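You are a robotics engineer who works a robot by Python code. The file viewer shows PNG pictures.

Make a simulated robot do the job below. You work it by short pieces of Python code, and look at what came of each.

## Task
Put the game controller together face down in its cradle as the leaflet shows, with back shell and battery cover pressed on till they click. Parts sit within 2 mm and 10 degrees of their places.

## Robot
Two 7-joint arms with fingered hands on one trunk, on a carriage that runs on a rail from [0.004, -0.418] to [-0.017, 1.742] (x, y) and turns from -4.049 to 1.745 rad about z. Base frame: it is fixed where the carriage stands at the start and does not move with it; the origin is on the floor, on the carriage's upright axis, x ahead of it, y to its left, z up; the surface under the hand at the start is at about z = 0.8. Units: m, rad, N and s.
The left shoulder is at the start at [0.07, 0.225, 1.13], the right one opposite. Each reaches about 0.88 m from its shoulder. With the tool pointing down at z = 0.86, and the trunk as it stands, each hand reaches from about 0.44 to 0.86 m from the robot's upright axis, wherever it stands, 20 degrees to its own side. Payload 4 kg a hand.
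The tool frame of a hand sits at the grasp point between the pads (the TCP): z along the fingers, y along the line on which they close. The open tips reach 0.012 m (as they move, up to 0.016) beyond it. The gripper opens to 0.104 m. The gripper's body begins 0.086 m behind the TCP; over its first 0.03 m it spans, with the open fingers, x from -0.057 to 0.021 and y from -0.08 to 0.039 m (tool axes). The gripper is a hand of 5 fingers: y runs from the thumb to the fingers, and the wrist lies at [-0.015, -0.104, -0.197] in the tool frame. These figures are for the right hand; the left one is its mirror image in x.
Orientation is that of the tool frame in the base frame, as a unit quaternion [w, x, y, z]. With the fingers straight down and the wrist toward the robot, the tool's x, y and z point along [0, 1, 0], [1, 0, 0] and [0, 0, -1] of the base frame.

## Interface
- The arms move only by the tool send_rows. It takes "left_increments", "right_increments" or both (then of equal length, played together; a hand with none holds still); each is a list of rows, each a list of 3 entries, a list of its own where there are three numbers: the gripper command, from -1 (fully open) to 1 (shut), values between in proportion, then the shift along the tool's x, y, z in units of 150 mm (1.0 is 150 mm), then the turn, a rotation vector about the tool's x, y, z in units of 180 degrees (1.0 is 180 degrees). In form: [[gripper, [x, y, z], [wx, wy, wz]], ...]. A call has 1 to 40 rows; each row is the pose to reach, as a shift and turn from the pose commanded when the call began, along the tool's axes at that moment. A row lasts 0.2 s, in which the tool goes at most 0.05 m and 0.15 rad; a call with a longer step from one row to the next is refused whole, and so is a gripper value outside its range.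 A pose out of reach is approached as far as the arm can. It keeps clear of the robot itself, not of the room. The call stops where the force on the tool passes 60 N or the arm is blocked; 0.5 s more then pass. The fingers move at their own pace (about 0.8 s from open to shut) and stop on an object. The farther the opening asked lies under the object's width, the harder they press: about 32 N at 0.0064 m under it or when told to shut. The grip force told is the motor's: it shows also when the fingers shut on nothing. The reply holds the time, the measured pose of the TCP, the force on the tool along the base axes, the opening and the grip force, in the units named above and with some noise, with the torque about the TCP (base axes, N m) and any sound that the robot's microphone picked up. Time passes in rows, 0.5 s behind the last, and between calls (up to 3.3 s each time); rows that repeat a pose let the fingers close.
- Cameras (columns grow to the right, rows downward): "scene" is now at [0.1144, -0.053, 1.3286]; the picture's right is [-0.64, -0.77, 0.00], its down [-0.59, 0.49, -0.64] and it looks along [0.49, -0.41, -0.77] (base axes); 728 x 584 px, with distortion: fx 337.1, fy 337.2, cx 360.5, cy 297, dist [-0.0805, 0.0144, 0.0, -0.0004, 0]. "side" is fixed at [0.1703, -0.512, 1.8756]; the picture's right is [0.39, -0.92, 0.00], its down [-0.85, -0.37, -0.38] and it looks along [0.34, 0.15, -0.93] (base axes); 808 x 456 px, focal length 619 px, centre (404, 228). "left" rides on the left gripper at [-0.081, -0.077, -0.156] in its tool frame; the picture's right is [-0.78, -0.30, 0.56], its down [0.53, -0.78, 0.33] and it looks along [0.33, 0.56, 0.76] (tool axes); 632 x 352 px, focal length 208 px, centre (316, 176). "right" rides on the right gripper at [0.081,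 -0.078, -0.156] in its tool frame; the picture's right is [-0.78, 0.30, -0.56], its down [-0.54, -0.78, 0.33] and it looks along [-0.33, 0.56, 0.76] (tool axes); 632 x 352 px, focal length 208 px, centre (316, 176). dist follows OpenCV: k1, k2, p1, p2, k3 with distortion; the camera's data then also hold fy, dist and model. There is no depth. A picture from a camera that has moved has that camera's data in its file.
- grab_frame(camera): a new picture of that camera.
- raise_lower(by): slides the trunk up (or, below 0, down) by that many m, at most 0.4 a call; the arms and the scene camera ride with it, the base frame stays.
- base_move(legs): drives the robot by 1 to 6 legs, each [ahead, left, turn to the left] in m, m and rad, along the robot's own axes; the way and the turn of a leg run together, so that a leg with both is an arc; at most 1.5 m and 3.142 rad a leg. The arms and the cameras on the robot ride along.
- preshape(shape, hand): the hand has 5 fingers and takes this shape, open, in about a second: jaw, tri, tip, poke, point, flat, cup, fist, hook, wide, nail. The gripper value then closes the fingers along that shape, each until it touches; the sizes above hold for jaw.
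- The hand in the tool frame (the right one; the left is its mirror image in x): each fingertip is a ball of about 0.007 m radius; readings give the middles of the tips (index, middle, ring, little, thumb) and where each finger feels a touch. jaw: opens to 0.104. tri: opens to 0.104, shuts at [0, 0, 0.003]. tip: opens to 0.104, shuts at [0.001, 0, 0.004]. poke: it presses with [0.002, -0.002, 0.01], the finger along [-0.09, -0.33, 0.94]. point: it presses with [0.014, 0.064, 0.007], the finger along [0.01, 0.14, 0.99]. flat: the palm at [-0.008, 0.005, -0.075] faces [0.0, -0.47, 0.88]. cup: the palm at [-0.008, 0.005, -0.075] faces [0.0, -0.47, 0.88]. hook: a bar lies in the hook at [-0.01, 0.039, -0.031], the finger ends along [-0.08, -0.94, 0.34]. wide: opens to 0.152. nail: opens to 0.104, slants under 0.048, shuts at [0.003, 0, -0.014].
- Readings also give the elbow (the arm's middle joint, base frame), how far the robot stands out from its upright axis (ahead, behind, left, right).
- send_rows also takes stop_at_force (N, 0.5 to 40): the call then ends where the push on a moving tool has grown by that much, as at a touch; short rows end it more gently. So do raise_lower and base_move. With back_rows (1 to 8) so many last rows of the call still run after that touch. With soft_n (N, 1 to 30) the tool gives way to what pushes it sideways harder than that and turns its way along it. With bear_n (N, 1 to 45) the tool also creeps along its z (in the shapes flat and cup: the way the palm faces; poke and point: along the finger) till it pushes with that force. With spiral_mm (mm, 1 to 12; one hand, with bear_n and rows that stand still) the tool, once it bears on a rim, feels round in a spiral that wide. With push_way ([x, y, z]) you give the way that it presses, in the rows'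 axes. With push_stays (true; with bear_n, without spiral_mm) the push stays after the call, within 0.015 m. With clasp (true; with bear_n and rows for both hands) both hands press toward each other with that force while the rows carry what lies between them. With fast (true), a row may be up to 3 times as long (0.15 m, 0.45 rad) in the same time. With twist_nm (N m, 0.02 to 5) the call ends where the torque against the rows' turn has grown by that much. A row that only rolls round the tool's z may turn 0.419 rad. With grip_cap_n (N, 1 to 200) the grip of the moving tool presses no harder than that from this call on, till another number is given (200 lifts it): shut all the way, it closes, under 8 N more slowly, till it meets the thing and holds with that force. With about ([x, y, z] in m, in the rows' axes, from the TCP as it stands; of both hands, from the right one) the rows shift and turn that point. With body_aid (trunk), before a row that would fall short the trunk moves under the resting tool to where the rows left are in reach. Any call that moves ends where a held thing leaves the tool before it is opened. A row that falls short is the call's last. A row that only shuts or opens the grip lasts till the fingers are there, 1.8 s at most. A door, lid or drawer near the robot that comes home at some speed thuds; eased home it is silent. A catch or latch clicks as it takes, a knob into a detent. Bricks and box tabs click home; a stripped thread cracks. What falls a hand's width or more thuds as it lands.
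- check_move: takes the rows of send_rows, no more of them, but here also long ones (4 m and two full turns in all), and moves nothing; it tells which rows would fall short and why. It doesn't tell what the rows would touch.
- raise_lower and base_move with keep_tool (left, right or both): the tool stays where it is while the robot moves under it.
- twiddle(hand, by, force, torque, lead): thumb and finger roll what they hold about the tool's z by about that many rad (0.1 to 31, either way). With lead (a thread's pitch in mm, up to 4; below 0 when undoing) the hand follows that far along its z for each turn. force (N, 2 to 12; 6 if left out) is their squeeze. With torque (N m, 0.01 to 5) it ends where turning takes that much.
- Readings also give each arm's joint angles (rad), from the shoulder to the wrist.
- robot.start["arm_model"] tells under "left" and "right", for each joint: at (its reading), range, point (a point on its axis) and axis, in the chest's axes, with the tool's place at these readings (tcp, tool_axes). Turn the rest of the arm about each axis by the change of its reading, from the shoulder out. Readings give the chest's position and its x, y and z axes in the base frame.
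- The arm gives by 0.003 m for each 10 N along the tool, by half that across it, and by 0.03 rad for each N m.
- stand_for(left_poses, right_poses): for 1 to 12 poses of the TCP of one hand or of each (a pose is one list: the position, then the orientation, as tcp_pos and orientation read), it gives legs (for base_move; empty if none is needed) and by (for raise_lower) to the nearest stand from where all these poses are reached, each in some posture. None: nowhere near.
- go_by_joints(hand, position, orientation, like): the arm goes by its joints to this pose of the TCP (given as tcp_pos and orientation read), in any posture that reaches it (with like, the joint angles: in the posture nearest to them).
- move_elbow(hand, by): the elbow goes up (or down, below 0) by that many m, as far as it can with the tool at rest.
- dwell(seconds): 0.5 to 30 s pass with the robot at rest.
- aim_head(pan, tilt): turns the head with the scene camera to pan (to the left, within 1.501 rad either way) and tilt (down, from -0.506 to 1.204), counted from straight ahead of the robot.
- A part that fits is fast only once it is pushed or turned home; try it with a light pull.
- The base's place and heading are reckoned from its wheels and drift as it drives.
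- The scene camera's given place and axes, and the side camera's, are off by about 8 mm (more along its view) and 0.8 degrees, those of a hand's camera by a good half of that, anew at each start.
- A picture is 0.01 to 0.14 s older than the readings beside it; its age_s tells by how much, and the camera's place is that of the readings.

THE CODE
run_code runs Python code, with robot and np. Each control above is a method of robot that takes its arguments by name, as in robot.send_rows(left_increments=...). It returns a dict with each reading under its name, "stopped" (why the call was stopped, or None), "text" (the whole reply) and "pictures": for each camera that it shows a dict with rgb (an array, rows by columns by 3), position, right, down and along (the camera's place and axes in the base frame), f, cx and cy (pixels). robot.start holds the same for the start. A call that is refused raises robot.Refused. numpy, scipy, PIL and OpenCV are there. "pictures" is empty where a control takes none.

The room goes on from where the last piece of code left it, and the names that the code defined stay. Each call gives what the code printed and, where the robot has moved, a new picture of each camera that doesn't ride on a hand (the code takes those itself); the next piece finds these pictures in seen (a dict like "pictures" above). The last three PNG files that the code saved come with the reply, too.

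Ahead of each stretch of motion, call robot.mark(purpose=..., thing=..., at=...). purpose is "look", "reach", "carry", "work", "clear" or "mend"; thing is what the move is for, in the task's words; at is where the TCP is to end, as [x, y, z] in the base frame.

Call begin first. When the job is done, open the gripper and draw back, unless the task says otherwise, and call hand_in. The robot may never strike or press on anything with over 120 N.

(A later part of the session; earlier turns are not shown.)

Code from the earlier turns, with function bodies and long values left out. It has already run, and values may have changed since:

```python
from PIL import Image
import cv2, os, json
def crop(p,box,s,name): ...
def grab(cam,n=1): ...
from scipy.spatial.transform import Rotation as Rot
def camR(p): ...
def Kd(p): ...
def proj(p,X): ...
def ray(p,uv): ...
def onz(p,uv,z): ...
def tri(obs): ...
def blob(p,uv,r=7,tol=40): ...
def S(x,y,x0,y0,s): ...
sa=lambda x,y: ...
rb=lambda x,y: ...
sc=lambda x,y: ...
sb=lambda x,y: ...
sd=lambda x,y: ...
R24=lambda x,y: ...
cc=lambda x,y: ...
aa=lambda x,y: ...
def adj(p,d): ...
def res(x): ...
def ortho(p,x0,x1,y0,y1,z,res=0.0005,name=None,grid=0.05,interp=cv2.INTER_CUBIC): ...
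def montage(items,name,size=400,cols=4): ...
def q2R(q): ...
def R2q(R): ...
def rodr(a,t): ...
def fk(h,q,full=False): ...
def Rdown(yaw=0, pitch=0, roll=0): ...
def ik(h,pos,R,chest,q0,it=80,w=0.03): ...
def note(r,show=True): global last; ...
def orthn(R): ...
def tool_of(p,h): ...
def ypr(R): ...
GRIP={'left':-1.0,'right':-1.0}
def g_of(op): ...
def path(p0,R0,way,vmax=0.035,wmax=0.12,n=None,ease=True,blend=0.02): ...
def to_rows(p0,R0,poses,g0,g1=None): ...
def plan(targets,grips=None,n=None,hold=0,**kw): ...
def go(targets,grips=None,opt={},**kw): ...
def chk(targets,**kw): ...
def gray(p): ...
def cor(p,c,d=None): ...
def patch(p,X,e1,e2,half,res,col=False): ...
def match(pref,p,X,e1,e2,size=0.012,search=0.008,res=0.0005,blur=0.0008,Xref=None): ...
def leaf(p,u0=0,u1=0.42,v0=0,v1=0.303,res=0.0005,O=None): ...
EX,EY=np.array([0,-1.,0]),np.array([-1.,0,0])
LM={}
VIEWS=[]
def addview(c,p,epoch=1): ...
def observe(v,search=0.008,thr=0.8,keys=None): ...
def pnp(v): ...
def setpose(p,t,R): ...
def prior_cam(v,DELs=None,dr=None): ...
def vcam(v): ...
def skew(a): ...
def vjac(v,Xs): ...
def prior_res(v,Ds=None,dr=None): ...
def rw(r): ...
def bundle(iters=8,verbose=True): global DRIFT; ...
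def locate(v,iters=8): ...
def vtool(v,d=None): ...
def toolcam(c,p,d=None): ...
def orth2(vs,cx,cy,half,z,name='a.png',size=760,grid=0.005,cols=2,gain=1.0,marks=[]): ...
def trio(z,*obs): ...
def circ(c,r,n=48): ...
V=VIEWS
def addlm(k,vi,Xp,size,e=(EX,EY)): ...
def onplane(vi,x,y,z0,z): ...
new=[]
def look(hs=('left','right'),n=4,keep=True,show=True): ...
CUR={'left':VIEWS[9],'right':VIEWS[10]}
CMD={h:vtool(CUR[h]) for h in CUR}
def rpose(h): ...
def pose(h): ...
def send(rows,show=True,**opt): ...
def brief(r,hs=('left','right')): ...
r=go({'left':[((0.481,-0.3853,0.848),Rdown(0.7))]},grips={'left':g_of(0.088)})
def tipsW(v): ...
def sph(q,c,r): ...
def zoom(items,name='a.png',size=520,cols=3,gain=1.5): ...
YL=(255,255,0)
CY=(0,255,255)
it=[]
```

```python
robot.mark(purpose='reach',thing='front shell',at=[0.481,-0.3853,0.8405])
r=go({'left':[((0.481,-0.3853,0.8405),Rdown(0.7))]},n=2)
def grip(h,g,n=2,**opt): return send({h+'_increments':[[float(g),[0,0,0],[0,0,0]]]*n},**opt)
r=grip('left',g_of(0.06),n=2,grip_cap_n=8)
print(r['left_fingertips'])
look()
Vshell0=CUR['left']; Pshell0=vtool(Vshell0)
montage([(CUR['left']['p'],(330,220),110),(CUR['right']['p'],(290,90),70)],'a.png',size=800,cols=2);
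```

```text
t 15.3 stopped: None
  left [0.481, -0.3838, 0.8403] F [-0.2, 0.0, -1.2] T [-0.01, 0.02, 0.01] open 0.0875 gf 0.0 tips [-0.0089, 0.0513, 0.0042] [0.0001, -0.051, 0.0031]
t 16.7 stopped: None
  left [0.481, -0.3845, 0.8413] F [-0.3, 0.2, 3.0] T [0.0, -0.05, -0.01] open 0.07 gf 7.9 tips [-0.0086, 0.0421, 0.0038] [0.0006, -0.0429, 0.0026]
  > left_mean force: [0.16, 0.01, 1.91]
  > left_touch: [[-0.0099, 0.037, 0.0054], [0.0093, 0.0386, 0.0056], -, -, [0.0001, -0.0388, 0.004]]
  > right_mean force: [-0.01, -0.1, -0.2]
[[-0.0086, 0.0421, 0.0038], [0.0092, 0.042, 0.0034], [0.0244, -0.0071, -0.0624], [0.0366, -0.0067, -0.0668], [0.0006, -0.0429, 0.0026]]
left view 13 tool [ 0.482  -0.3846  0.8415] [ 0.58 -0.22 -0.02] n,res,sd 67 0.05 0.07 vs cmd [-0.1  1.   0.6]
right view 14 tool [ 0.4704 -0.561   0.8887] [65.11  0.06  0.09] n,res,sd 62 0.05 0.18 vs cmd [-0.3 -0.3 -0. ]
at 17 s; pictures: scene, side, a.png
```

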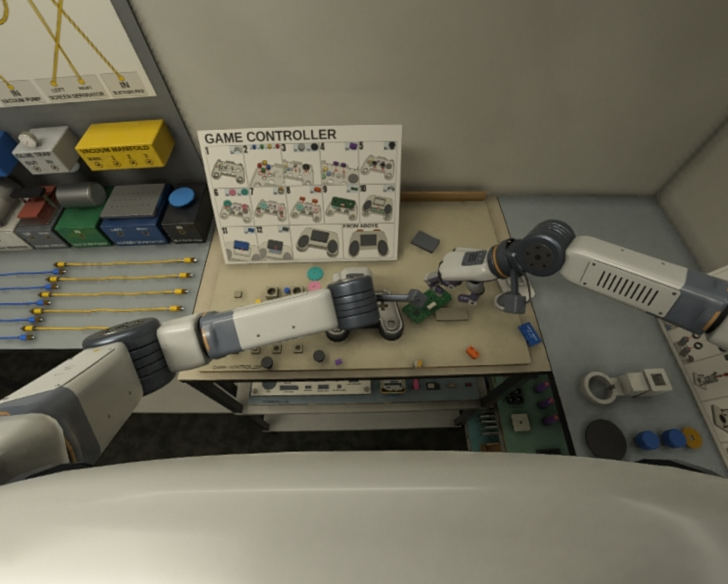

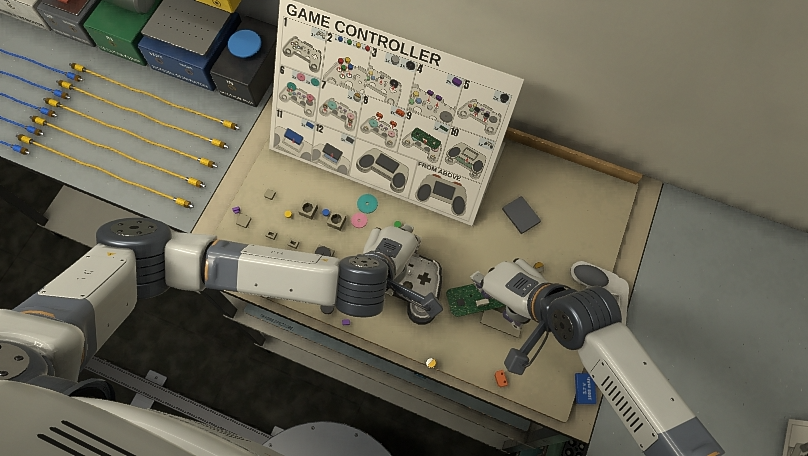

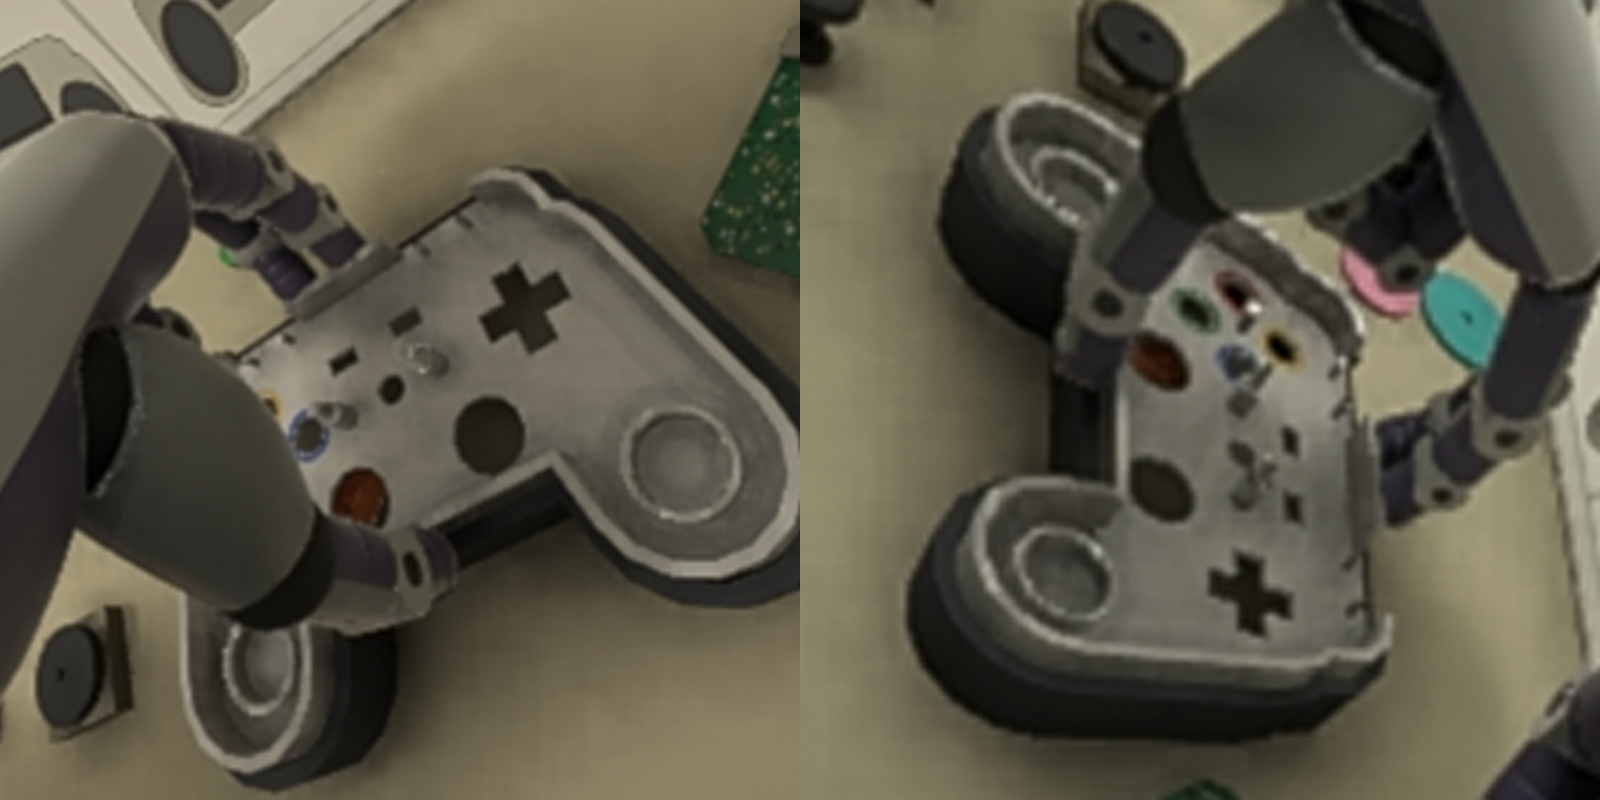

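```python
SH=['hD','hS2','hG','hY','hHome','hSelL','hSelR','hB']
SH0={k:LM[k]['X'].copy() for k in SH}
for v in VIEWS[13:15]:
    print({k:((onz(vcam(v),v['obs'][k],LM[k]['X'][2])[0]-LM[k]['X'])*1000).round(1)[:2] for k in SH if k in v['obs']})
    for k in SH: v['obs'].pop(k,None)
    locate(v)
for k in SH: LM[k]['gone']=True
Pshell0=vtool(Vshell0); print(Pshell0[0])
robot.mark(purpose='carry',thing='front shell, lifted to free the shoulder button under it',at=[0.482,-0.385,0.86])
p,R=pose('left')
r=go({'left':[(p+[0,0,0.016],R)]},n=3,opt=dict(stop_at_force=7))
look()
montage([(CUR['left']['p'],(330,220),110),(CUR['right']['p'],(290,90),70)],'a.png',size=800,cols=2);
```

```text
{'hD': array([0.8, 0.3]), 'hS2': array([0.4, 0.4]), 'hHome': array([0.7, 0.3]), 'hSelL': array([0.8, 0.2]), 'hSelR': array([1. , 0.5]), 'hB': array([0.6, 0.3])}
{'hD': array([0.7, 0.5]), 'hS2': array([1.4, 0.4]), 'hG': array([0.8, 0.7]), 'hY': array([0.9, 1.3]), 'hSelL': array([0.9, 0.4]), 'hSelR': array([0.6, 0.7]), 'hB': array([0.3, 1. ])}
[ 0.482  -0.3846  0.8416]
t 17.9 stopped: None
  left [0.4812, -0.3857, 0.8571] F [-0.5, -0.1, -0.2] T [0.02, 0.0, -0.01] open 0.07 gf 7.6 tips [-0.0086, 0.0421, 0.0038] [0.0006, -0.0429, 0.0026]
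  > left_touch: [[-0.0084, 0.0371, 0.0046], [0.0082, 0.0368, 0.0025], -, -, [-0.0006, -0.0369, 0.0028]]
left view 15 tool [ 0.4822 -0.3854  0.8572] [ 0.58 -0.14 -0.  ] n,res,sd 67 0.04 0.07 vs cmd [0.2 0.2 0.3]
right view 16 tool [ 0.4709 -0.5609  0.8886] [65.11  0.07  0.11] n,res,sd 52 0.05 0.2 vs cmd [ 0.2 -0.2 -0.1]
at 18 s; pictures: scene, side, a.png
```

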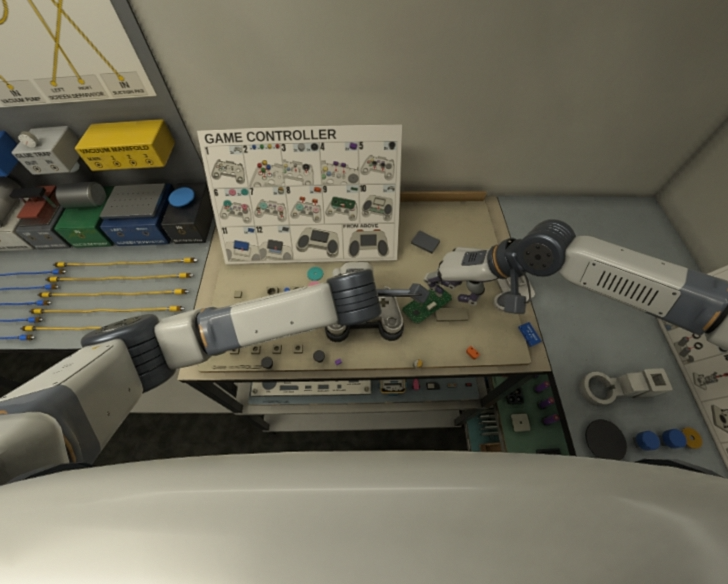

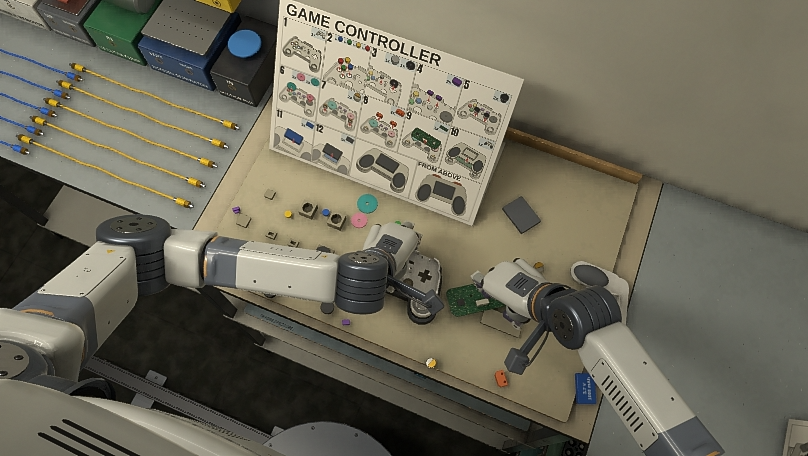

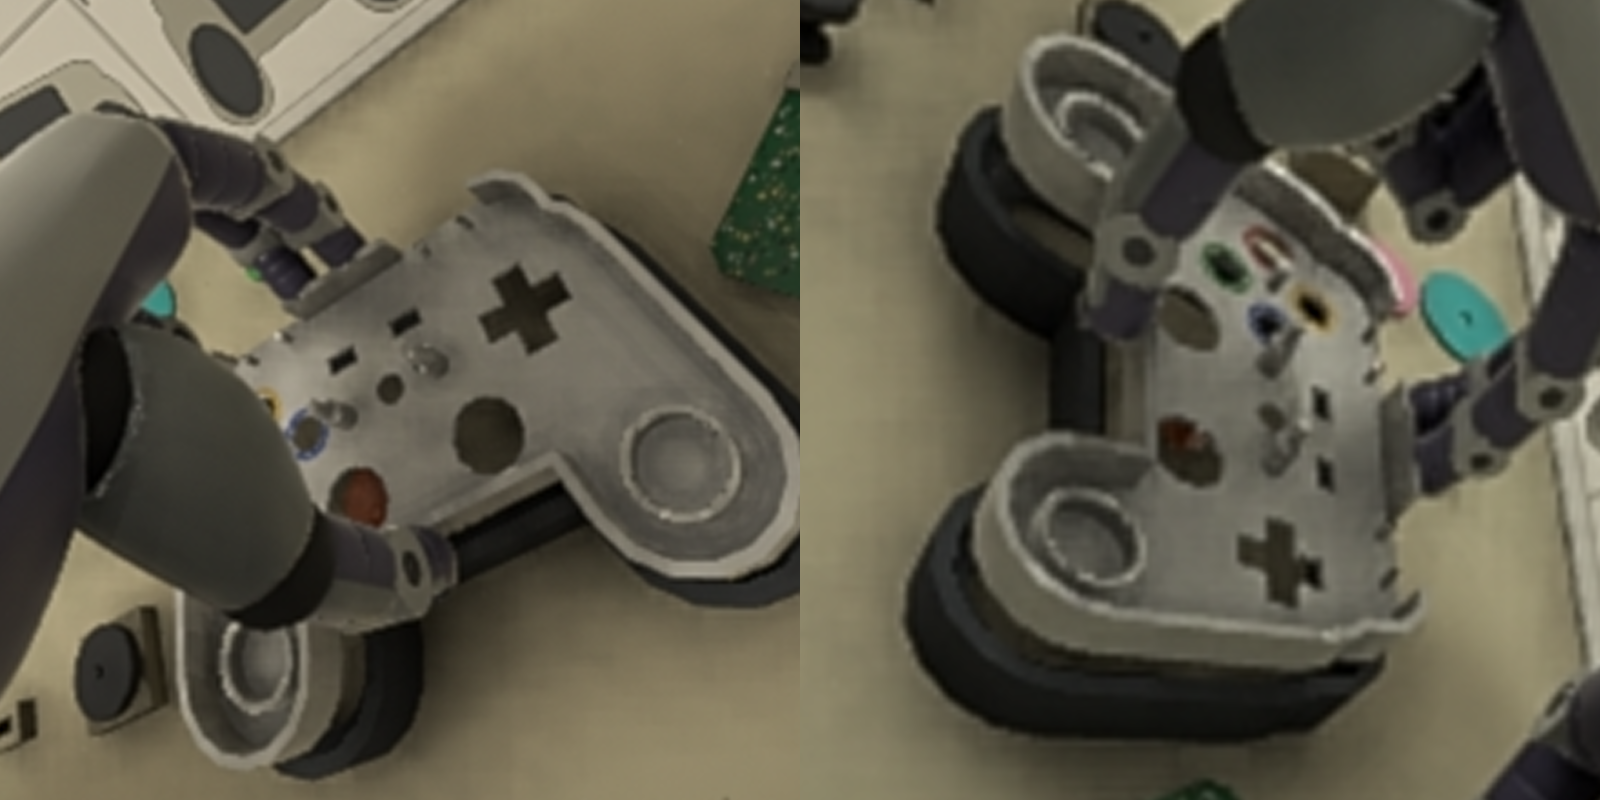

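```python
robot.mark(purpose='carry',thing='front shell, held aside',at=[0.475,-0.17,0.90])
r=go({'left':[((0.482,-0.37,0.885),Rdown(0)),((0.475,-0.17,0.90),Rdown(-35))]},vmax=0.03)
print(r['left_elbow'],r['left_joint angles'])
look()
Vside=addview('side',grab('side',6)); observe(Vside,0.004); locate(Vside)
bundle()
crop(CUR['left']['p'],(0,0,632,352),2.4,'b.png')
orth2([CUR['left'],CUR['right'],Vside],0.475,-0.385,0.095,0.82,gain=1.8,grid=0.01)
```

```text
t 20.4 stopped: None
  left [0.4738, -0.17, 0.8987] F [-0.1, -0.2, -0.8] T [-0.01, -0.06, -0.02] open 0.07 gf 8.0 tips [-0.0086, 0.0421, 0.0038] [0.0006, -0.0429, 0.0026]
  > left_touch: [[-0.009, 0.0372, 0.0047], [0.0091, 0.0371, 0.0029], -, -, [0.0003, -0.0369, 0.0026]]
[0.2066, 0.1389, 1.1917] [0.843, 1.119, -1.375, 2.028, 0.754, -0.709, 0.532]
left view 17 tool [ 0.4719 -0.1697  0.8986] [-34.6   -0.2    0.08] n,res,sd 60 0.05 0.12 vs cmd [-1.6  0.5 -1.1]
right view 18 tool [ 0.4708 -0.561   0.8886] [65.1   0.07  0.12] n,res,sd 62 0.05 0.17 vs cmd [ 0.1 -0.3 -0.2]
side [ 2.7  2.9 -1.  -1.6  8.1 -1.4] +- [1.4 1.5 1.9 1.6 1.7 1.9]
scene [-2.3  1.1  7.8  8.1 -2.6  4. ] +- [1.1 1.3 1.5 1.6 1.8 1.8]
left [-2.2 -1.6 -5.4 11.1 -3.7 -2.2] +- [1.  0.8 1.2 1.4 1.2 1.4]
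right [ -3.    5.1  -0.8  -1.5 -10.4  -0.9] +- [1.  0.8 1.2 1.4 1.2 1.4]
views [('r8', 20, 0.06), ('l9', 75, 0.03), ('r10', 56, 0.03), ('l11', 66, 0.03), ('r12', 63, 0.04), ('l13', 61, 0.03), ('r14', 55, 0.03), ('l15', 67, 0.02), ('r16', 52, 0.03), ('l17', 60, 0.04), ('r18', 62, 0.03), ('s19', 100, 0.05)]
prior rms [0.46 0.35 0.33 0.48 0.76 0.61]
at 20 s; pictures: scene, side, b.png, a.png
```

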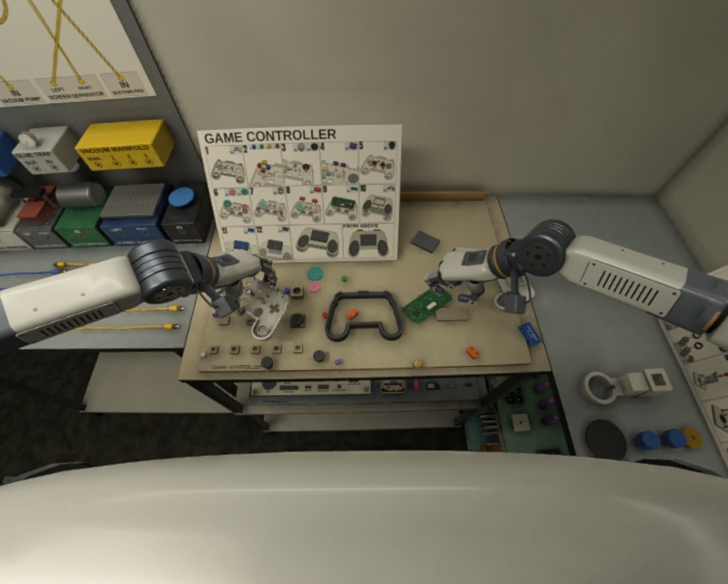

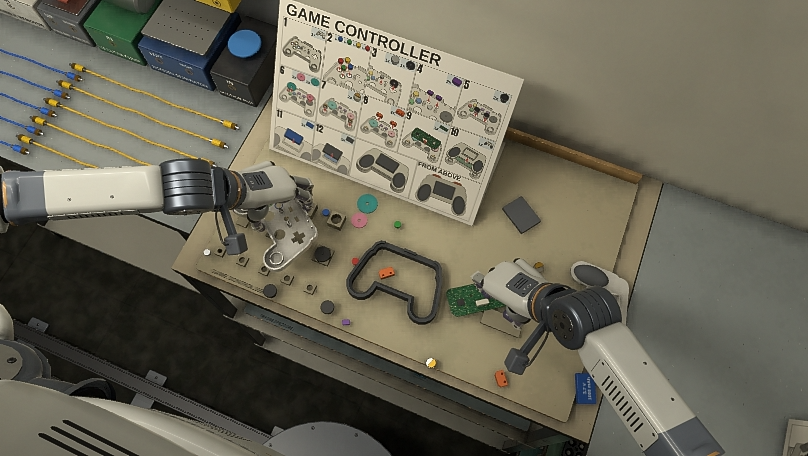

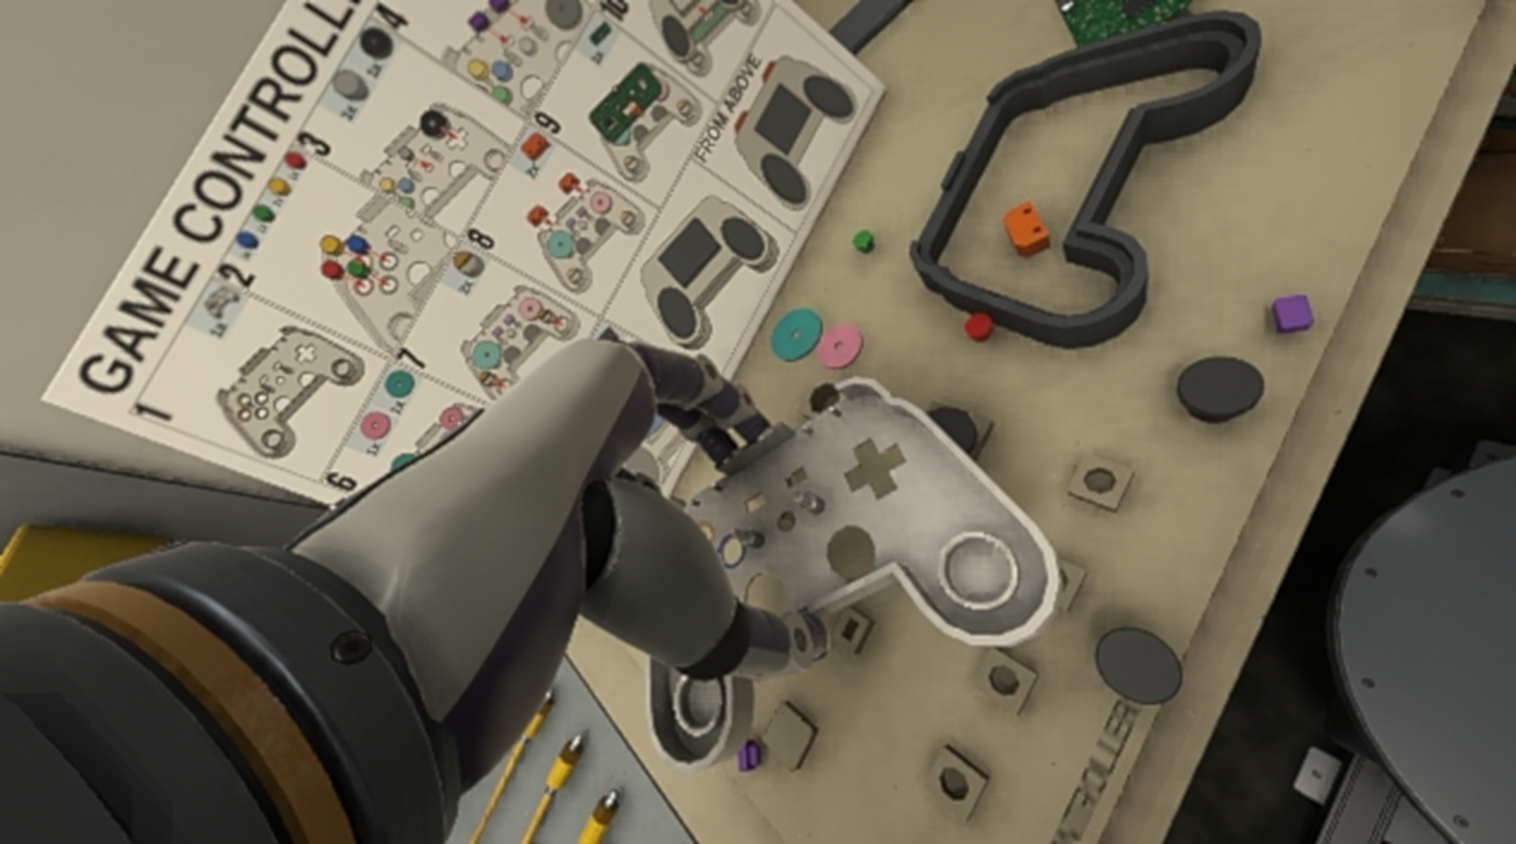

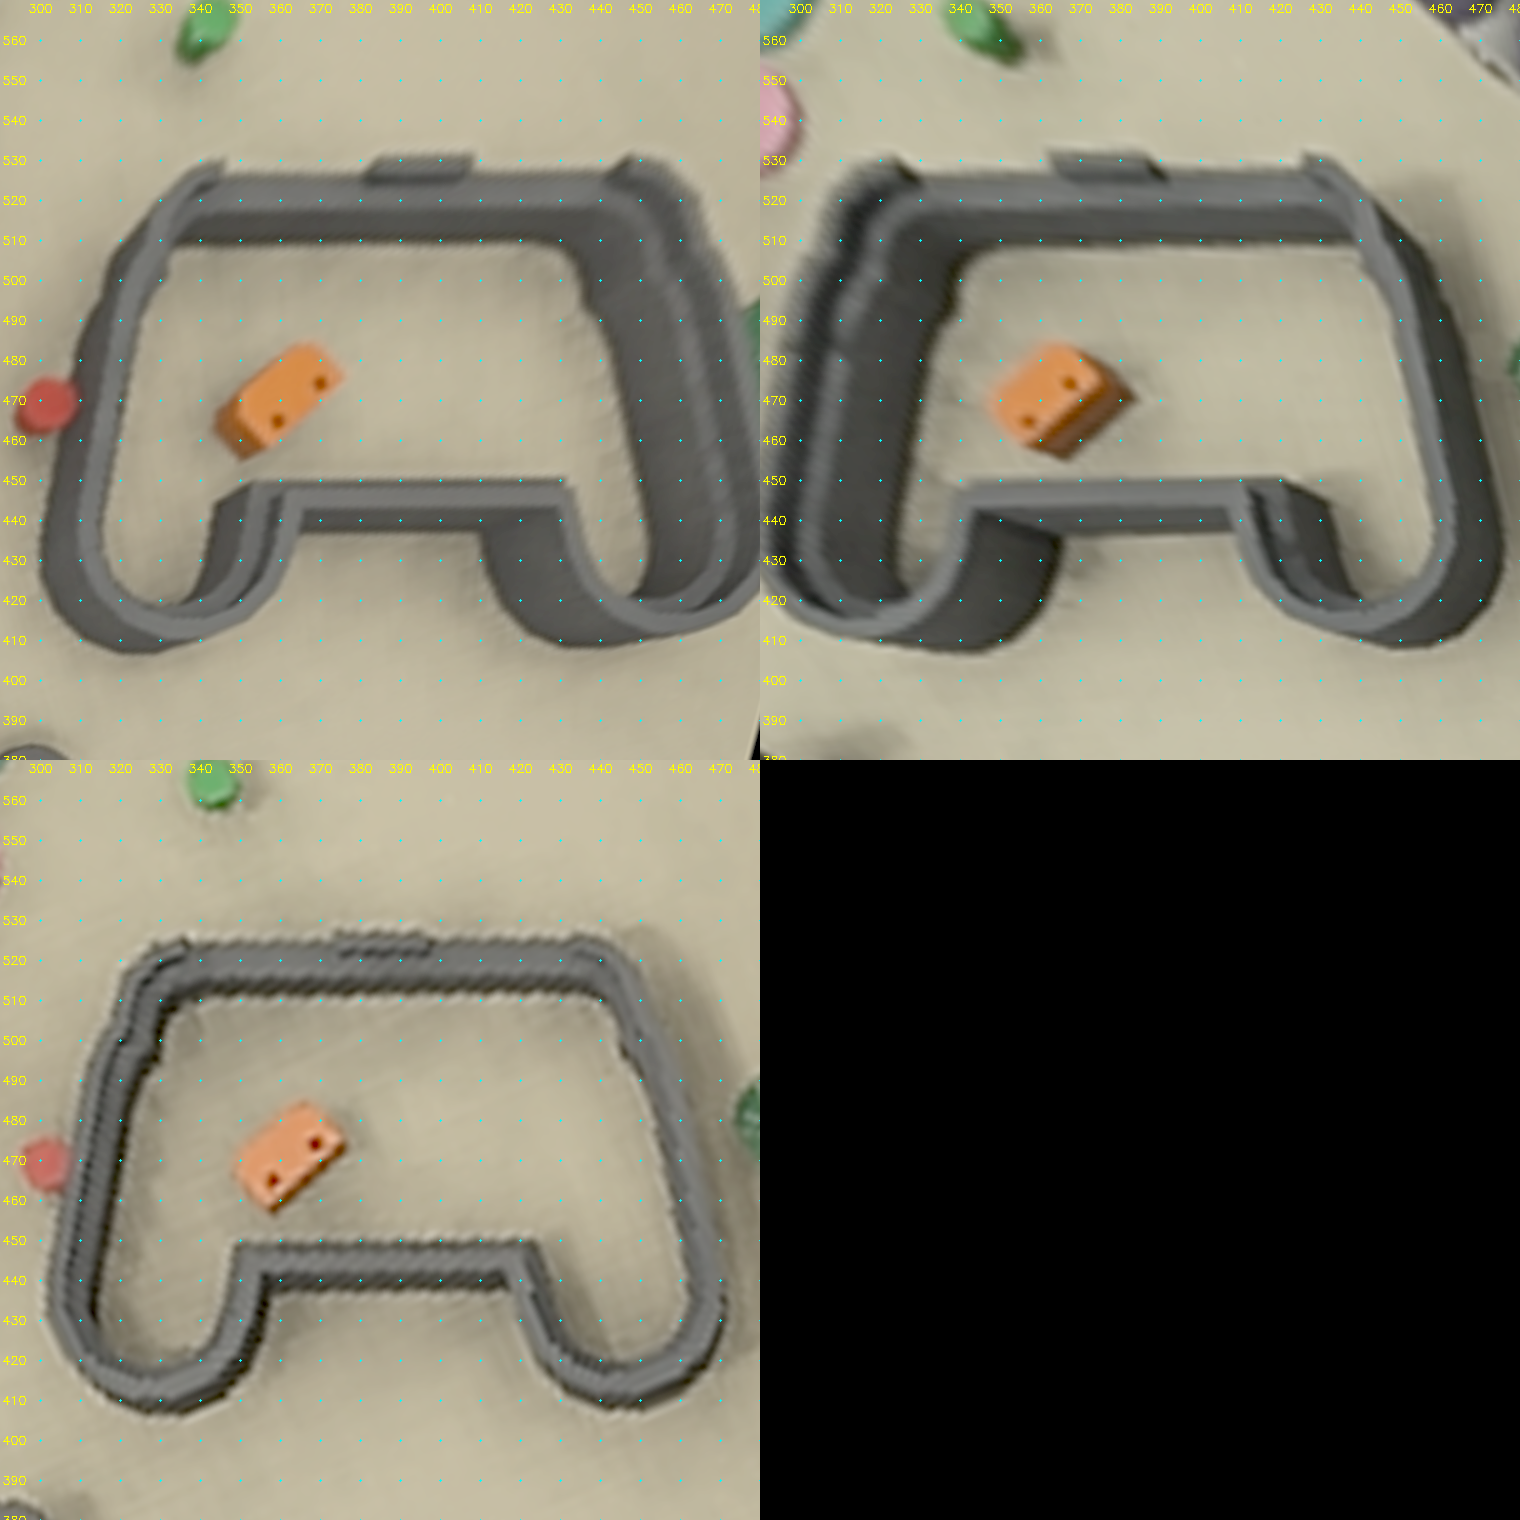

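```python
def blobc(v,Xp,r,z=None,dark=True,res=0.0001,frac=0.5):
    """centroid of a dark (or bright) spot, rectified on the plane z; returns the point on the plane"""
    q=vcam(v); Xp=np.array(Xp,float); h=int(r/res)
    for it in range(3):
        a=patch(q,Xp,EX,EY,h,res)
        if a is None: return None
        if not dark: a=-a
        g=np.arange(-h,h+1)*res; U,W=np.meshgrid(g,g); rr=np.hypot(U,W); bg=np.median(a[(rr>0.8*r)&(rr<r)]); mn=a[rr<0.7*r].min()
        w=np.clip((bg-(bg-mn)*frac*0.6)-a,0,(bg-mn)*0.5)*(rr<r*0.9); Xp=Xp+EX*(w*U).sum()/w.sum()+EY*(w*W).sum()/w.sum()
    return Xp
def trib(vs,Xp,r,**kw):
    Xp=np.array(Xp,float)
    for it in range(2):
        obs=[(vcam(v),proj(vcam(v),blobc(v,Xp,r,**kw))[0]) for v in vs]; Xp,e=tri(obs)
    return Xp,e
vs=[CUR['left'],CUR['right'],Vside]
h1=trib(vs,(0.465,-0.3585,0.8185),0.0032); h2=trib(vs,(0.4743,-0.369,0.8185),0.0032); print(h1,h2)
d=h2[0]-h1[0]; yawO=np.degrees(np.arctan2(d[1],d[0]))+90; print(np.linalg.norm(d),yawO)
mid=(h1[0]+h2[0])/2; nO=np.array([np.cos(np.radians(yawO)),np.sin(np.radians(yawO)),0])
cO=mid+0.0035*nO; print(cO)
robot.mark(purpose='reach',thing='shoulder button lying in the cradle',at=[cO[0],cO[1],0.85])
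r=note(robot.preshape(shape='tip',hand='right'),False); GRIP['right']=-1; print(r['right_fingertips'],r['right_opening'])
r=go({'right':[((cO[0],cO[1]-0.03,0.875),Rdown(45)),((cO[0],cO[1],0.852),Rdown(yawO))]},grips={'right':g_of(0.022)},vmax=0.03)
print(r['right_fingertips'],r['right_elbow'],r['right_joint angles'])
look()
W=tipsW(CUR['right']); print(W[0],W[4])
zoom([(v,cO+[0,0,0.025],0.05,[(sph(vcam(v),W[0],0.0063),YL),(sph(vcam(v),W[4],0.0077),YL)]) for v in [CUR['left'],CUR['right']]],size=800,cols=2,gain=1.8)
```

```text
(array([ 0.4645, -0.3593,  0.818 ]), [array([0.4, 1.1]), array([ 1.4, -0.5]), array([0.5, 0.8])]) (array([ 0.4731, -0.3696,  0.8187]), [array([0.9, 1. ]), array([ 2. , -0.2]), array([0.2, 0.9])])
0.013359173780316647 39.843659701035925
[ 0.4715 -0.3622  0.8183]
[[-0.0001, 0.0577, 0.0019], [-0.0091, -0.003, -0.0469], [-0.0242, -0.0071, -0.0549], [-0.0368, -0.0081, -0.0614], [0.0012, -0.0593, 0.0021]] 0.0916
t 24.4 stopped: None
  right [0.4719, -0.361, 0.8517] F [0.7, -0.7, 0.5] T [0.05, 0.0, -0.03] open 0.0233 gf 0.0 tips [-0.0003, 0.0178, 0.0038] [0.0002, -0.0191, 0.0028]
  > left_touch: [[-0.009, 0.0365, 0.0039], [0.0082, 0.037, 0.0037], -, -, [0.0002, -0.0367, 0.0032]]
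[[-0.0003, 0.0178, 0.0038], [-0.0091, -0.003, -0.0469], [-0.0242, -0.0071, -0.0549], [-0.0358, -0.0078, -0.0613], [0.0002, -0.0191, 0.0028]] [0.2762, -0.7358, 1.0549] [0.682, 0.443, -1.283, 1.789, 0.415, -1.03, 0.618]
left view 20 tool [ 0.4733 -0.1705  0.8985] [-34.55  -0.15   0.11] n,res,sd 61 0.04 0.11 vs cmd [-0.2 -0.3 -1.1]
right view 21 tool [ 0.4718 -0.3598  0.8531] [39.67 -0.46  0.02] n,res,sd 46 0.06 0.08 vs cmd [0.6 2.3 1. ]
[ 0.4857 -0.3487  0.8494] [ 0.457  -0.3719  0.8501]
at 24 s; pictures: scene, side, a.png
```

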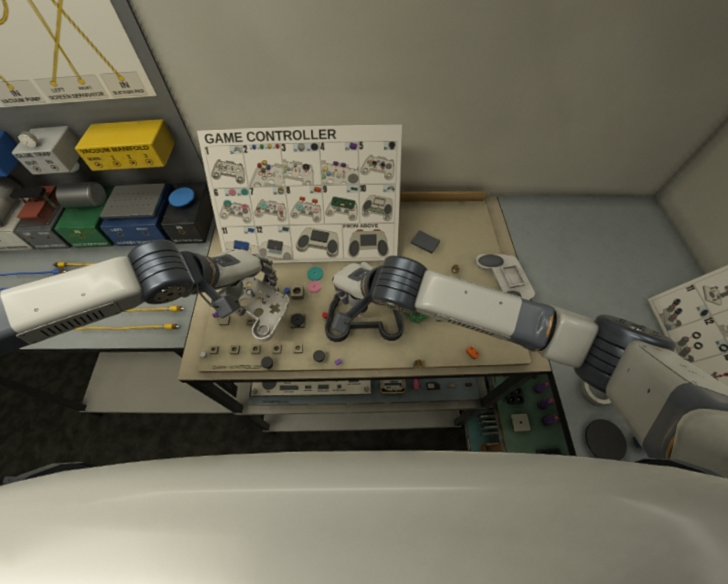

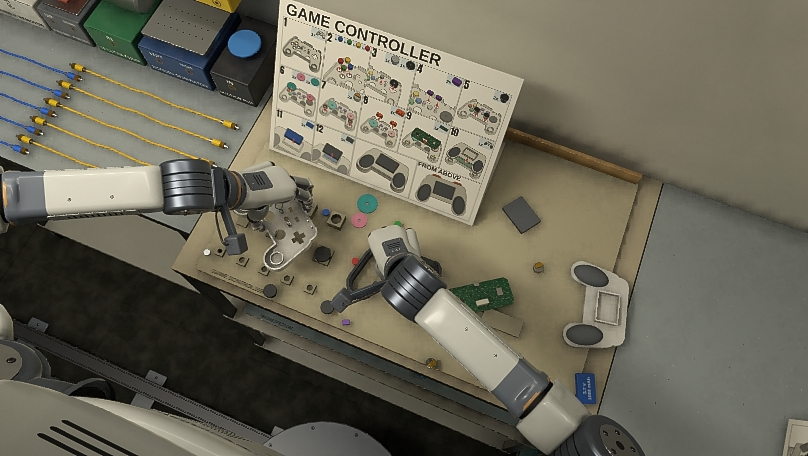

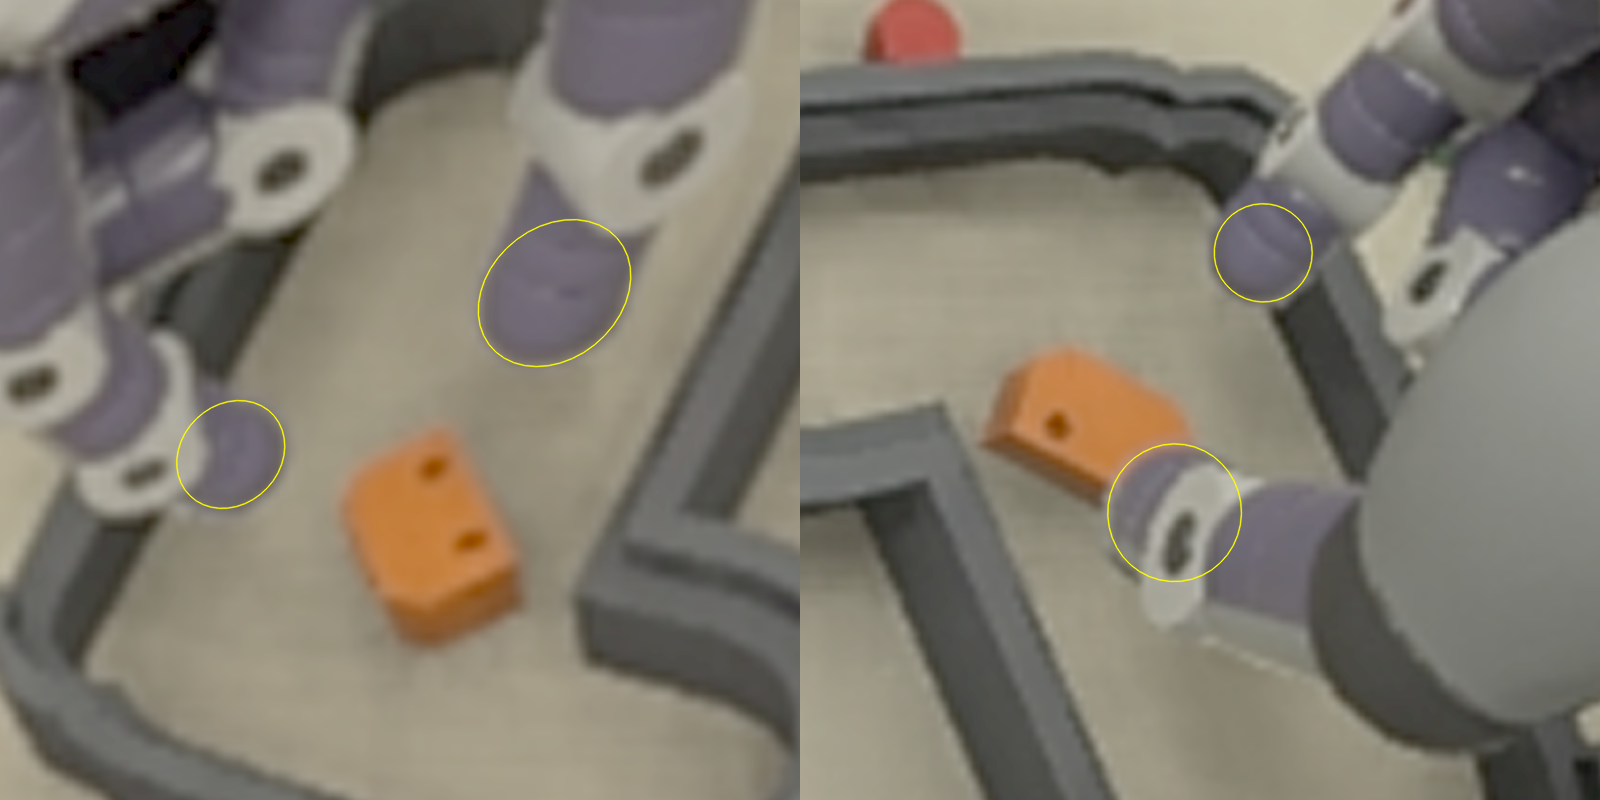

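```python
def rect(c,yaw,a,b):
    n=np.array([np.cos(np.radians(yaw)),np.sin(np.radians(yaw)),0]); t=np.array([-n[1],n[0],0])
    return np.array([c+n*a/2*i+t*b/2*j for i,j in [(1,1),(1,-1),(-1,-1),(-1,1),(1,1)]])
vs=[CUR['left'],VIEWS[18],Vside,CUR['right']]
h1=trib(vs[:3],(0.465,-0.3585,0.8185),0.0022); h2=trib(vs[:3],(0.4743,-0.369,0.8185),0.0022); print(h1,h2)
c=np.array([0.4715,-0.3622,0.8188])
orth2(vs,0.47,-0.362,0.025,0.8188,gain=1.3,marks=[(rect(c,41,0.014,0.024),YL),(rect(c-[0,0,0.0088],41,0.014,0.024),CY),(h1[0],CY),(h2[0],CY)],size=600)
```

```text
(array([ 0.4643, -0.3585,  0.8213]), [array([-0. ,  0.1]), array([0.2, 0. ]), array([-0. ,  0.2])]) (array([ 0.4736, -0.3689,  0.8214]), [array([0., 0.]), array([0.1, 0. ]), array([-0.,  0.])])
at 24 s; pictures: a.png
```

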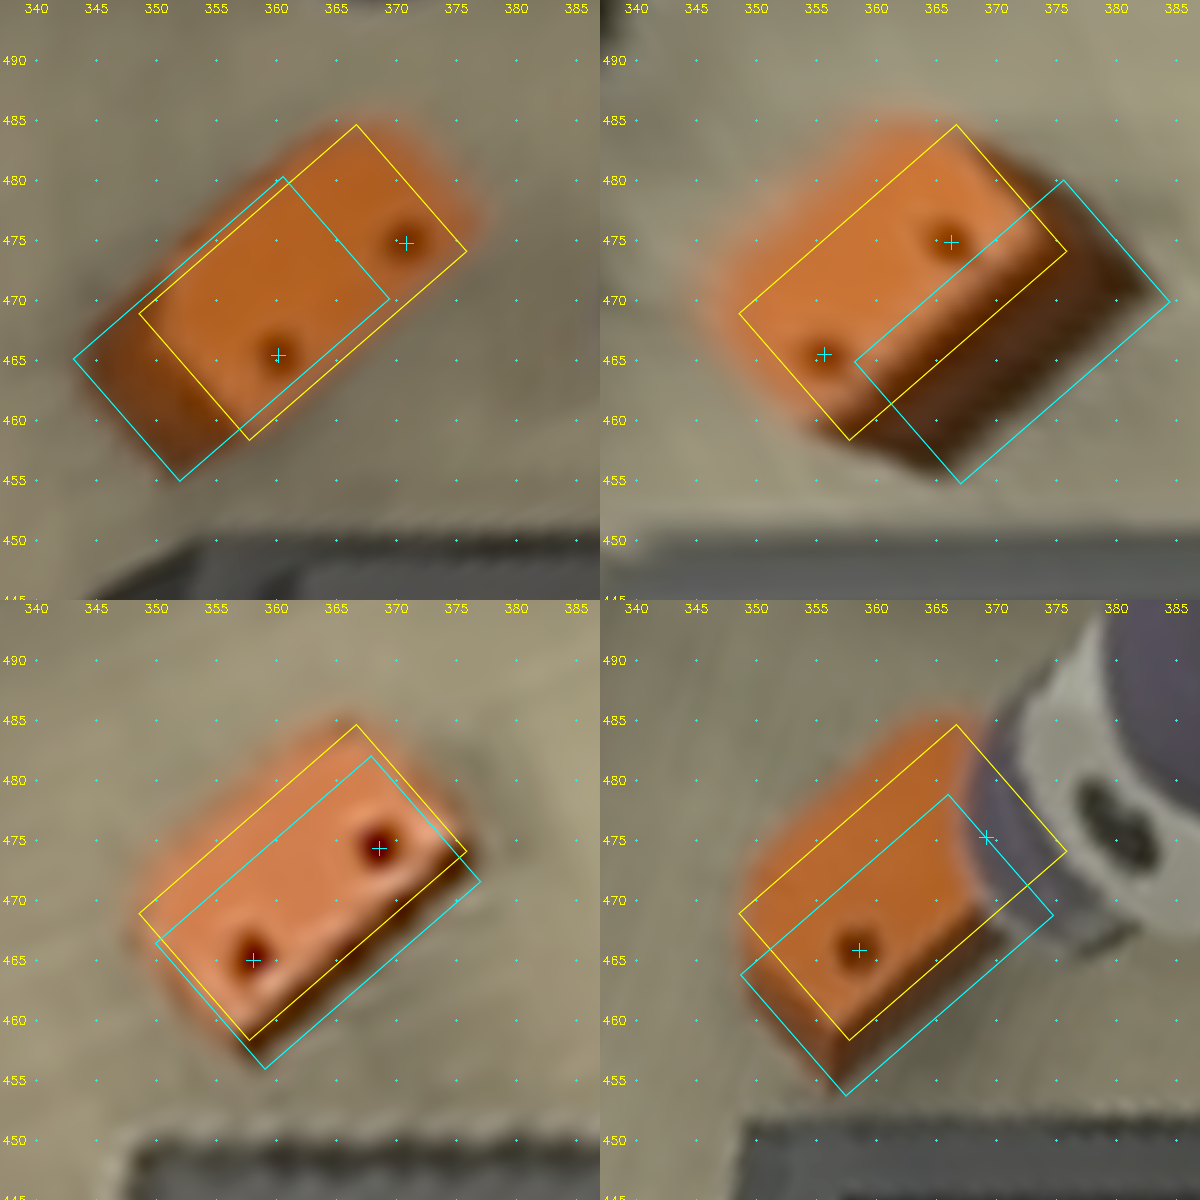

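```python
def dirv(yaw): return np.array([np.cos(np.radians(yaw)),np.sin(np.radians(yaw)),0])
d=h2[0]-h1[0]; yawO=np.degrees(np.arctan2(d[1],d[0]))+90; mid=(h1[0]+h2[0])/2; cO=mid+0.0037*dirv(yawO); print(cO,yawO)
tg=cO+0.0015*dirv(yawO); tg[2]=0.8218
robot.mark(purpose='reach',thing='shoulder button lying in the cradle',at=tg.tolist())
r=go({'right':[(tg+[0,0,0.015],Rdown(yawO)),(tg,Rdown(yawO))]},vmax=0.008,opt=dict(stop_at_force=3))
look()
W=tipsW(CUR['right']); print(W[0],W[4])
zoom([(v,cO,0.035,[(sph(vcam(v),W[0],0.0063),YL),(sph(vcam(v),W[4],0.0077),YL)]) for v in [CUR['left'],CUR['right']]],size=700,cols=2,gain=1.8)
```

```text
[ 0.4717 -0.3613  0.8213] 41.369823431300055
t 26.7 stopped: stopped in row 6 (right hand): the force on the tool changed by as much as was asked; the commanded pose now lies on the row's line, as far along as the tool got
  right [0.4728, -0.3609, 0.8211] F [0.7, -0.3, 0.6] T [0.03, -0.01, -0.03] open 0.0237 gf 0.1 tips [-0.0003, 0.0178, 0.0038] [0.0002, -0.0191, 0.0028]
  > left_touch: [[-0.0089, 0.0363, 0.0042], [0.0091, 0.0369, 0.0041], -, -, [-0.0002, -0.0375, 0.0033]]
  > right_touch: [[0.0029, 0.02, 0.0121], -, -, -, -]
  > stopped in row 6 (right hand): the force on the tool changed by as much as was asked; the commanded pose now lies on the row's line, as far along as the tool got
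left view 22 tool [ 0.4734 -0.1703  0.8984] [-34.55  -0.11   0.08] n,res,sd 62 0.04 0.09 vs cmd [-0.1 -0.  -1.3]
right view 23 tool [ 0.4729 -0.361   0.8231] [41.3   0.01  0.14] n,res,sd 36 0.05 0.12 vs cmd [ 0.  0. -0.]
[ 0.4865 -0.3495  0.8193] [ 0.4584 -0.3734  0.8203]
at 27 s; pictures: scene, side, a.png
```

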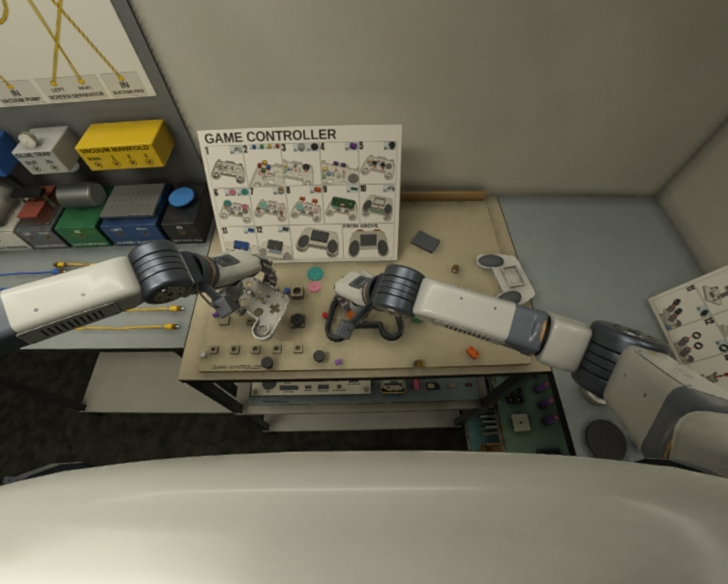

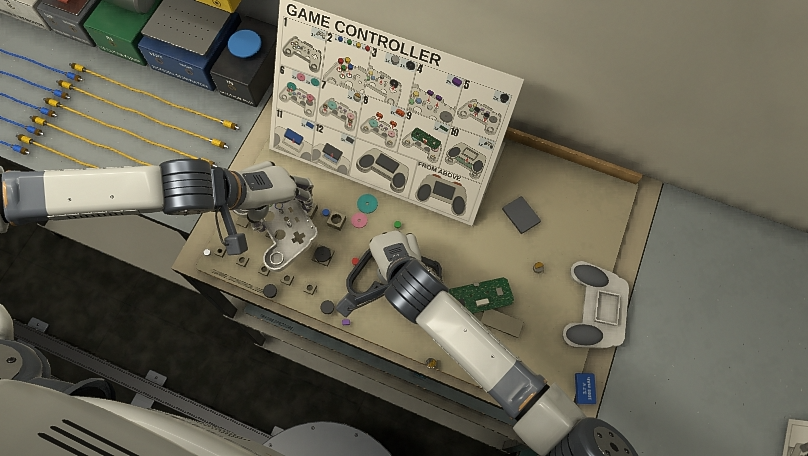

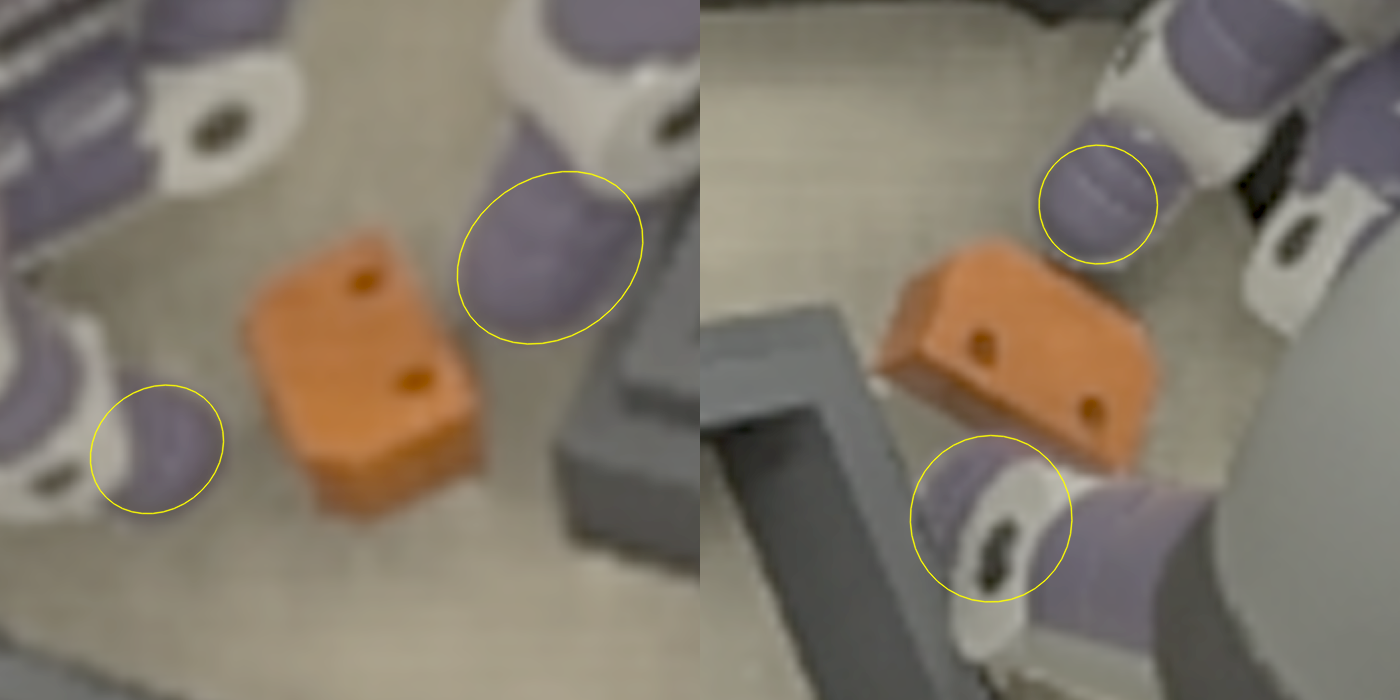

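```python
r=grip('right',1.0,n=2,grip_cap_n=6)
look(('right',))
Vg=CUR['right']
robot.mark(purpose='carry',thing='shoulder button, out of the cradle',at=[0.473,-0.361,0.86])
p,R=pose('right')
r=go({'right':[(p+[0,0,0.035],R)]},vmax=0.015)
look()
W=tipsW(CUR['right']); c=(W[0]+W[4])/2
zoom([(Vg,cO,0.035,[])]+[(v,c,0.035,[]) for v in [CUR['left'],CUR['right']]],size=560,cols=3,gain=1.6)
```

```text
t 27.8 stopped: None
  right [0.4729, -0.3609, 0.8211] F [0.0, 1.0, 1.1] T [0.05, -0.01, -0.06] open 0.0119 gf 6.3 tips [0.0005, 0.0108, 0.0035] [-0.0006, -0.0138, 0.0028]
  > left_mean force: [-0.41, -0.15, -0.7]
  > left_touch: [[-0.0088, 0.0371, 0.0041], [0.0084, 0.0366, 0.0039], -, -, [0.0004, -0.037, 0.0034]]
  > right_mean force: [0.72, 0.89, 1.29]
  > right_touch: [[0.0012, 0.008, 0.005], -, -, -, [-0.0003, -0.0095, 0.0034]]
right view 24 tool [ 0.4729 -0.3609  0.8233] [41.29  0.02  0.12] n,res,sd 36 0.06 0.12 vs cmd [0.  0.1 0.2]
t 29.4 stopped: None
  right [0.4726, -0.362, 0.8566] F [-0.1, -0.3, -0.5] T [-0.01, -0.02, -0.02] open 0.0087 gf 5.7 tips [0.0014, 0.0108, 0.0047] [-0.0006, -0.0138, 0.0028]
  > left_touch: [[-0.0082, 0.037, 0.0035], [0.0093, 0.0374, 0.004], -, -, [0.0, -0.0369, 0.0033]]
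  > right_touch: [[0.0006, 0.0074, 0.0044], -, -, -, [-0.0001, -0.0079, 0.003]]
left view 25 tool [ 0.4734 -0.1703  0.8984] [-34.53  -0.15   0.11] n,res,sd 61 0.04 0.11 vs cmd [-0.1 -0.1 -1.2]
right view 26 tool [ 0.4734 -0.3609  0.8578] [41.32  0.02  0.12] n,res,sd 43 0.06 0.09 vs cmd [ 0.5  0.1 -0.3]
at 29 s; pictures: scene, side, a.png
```

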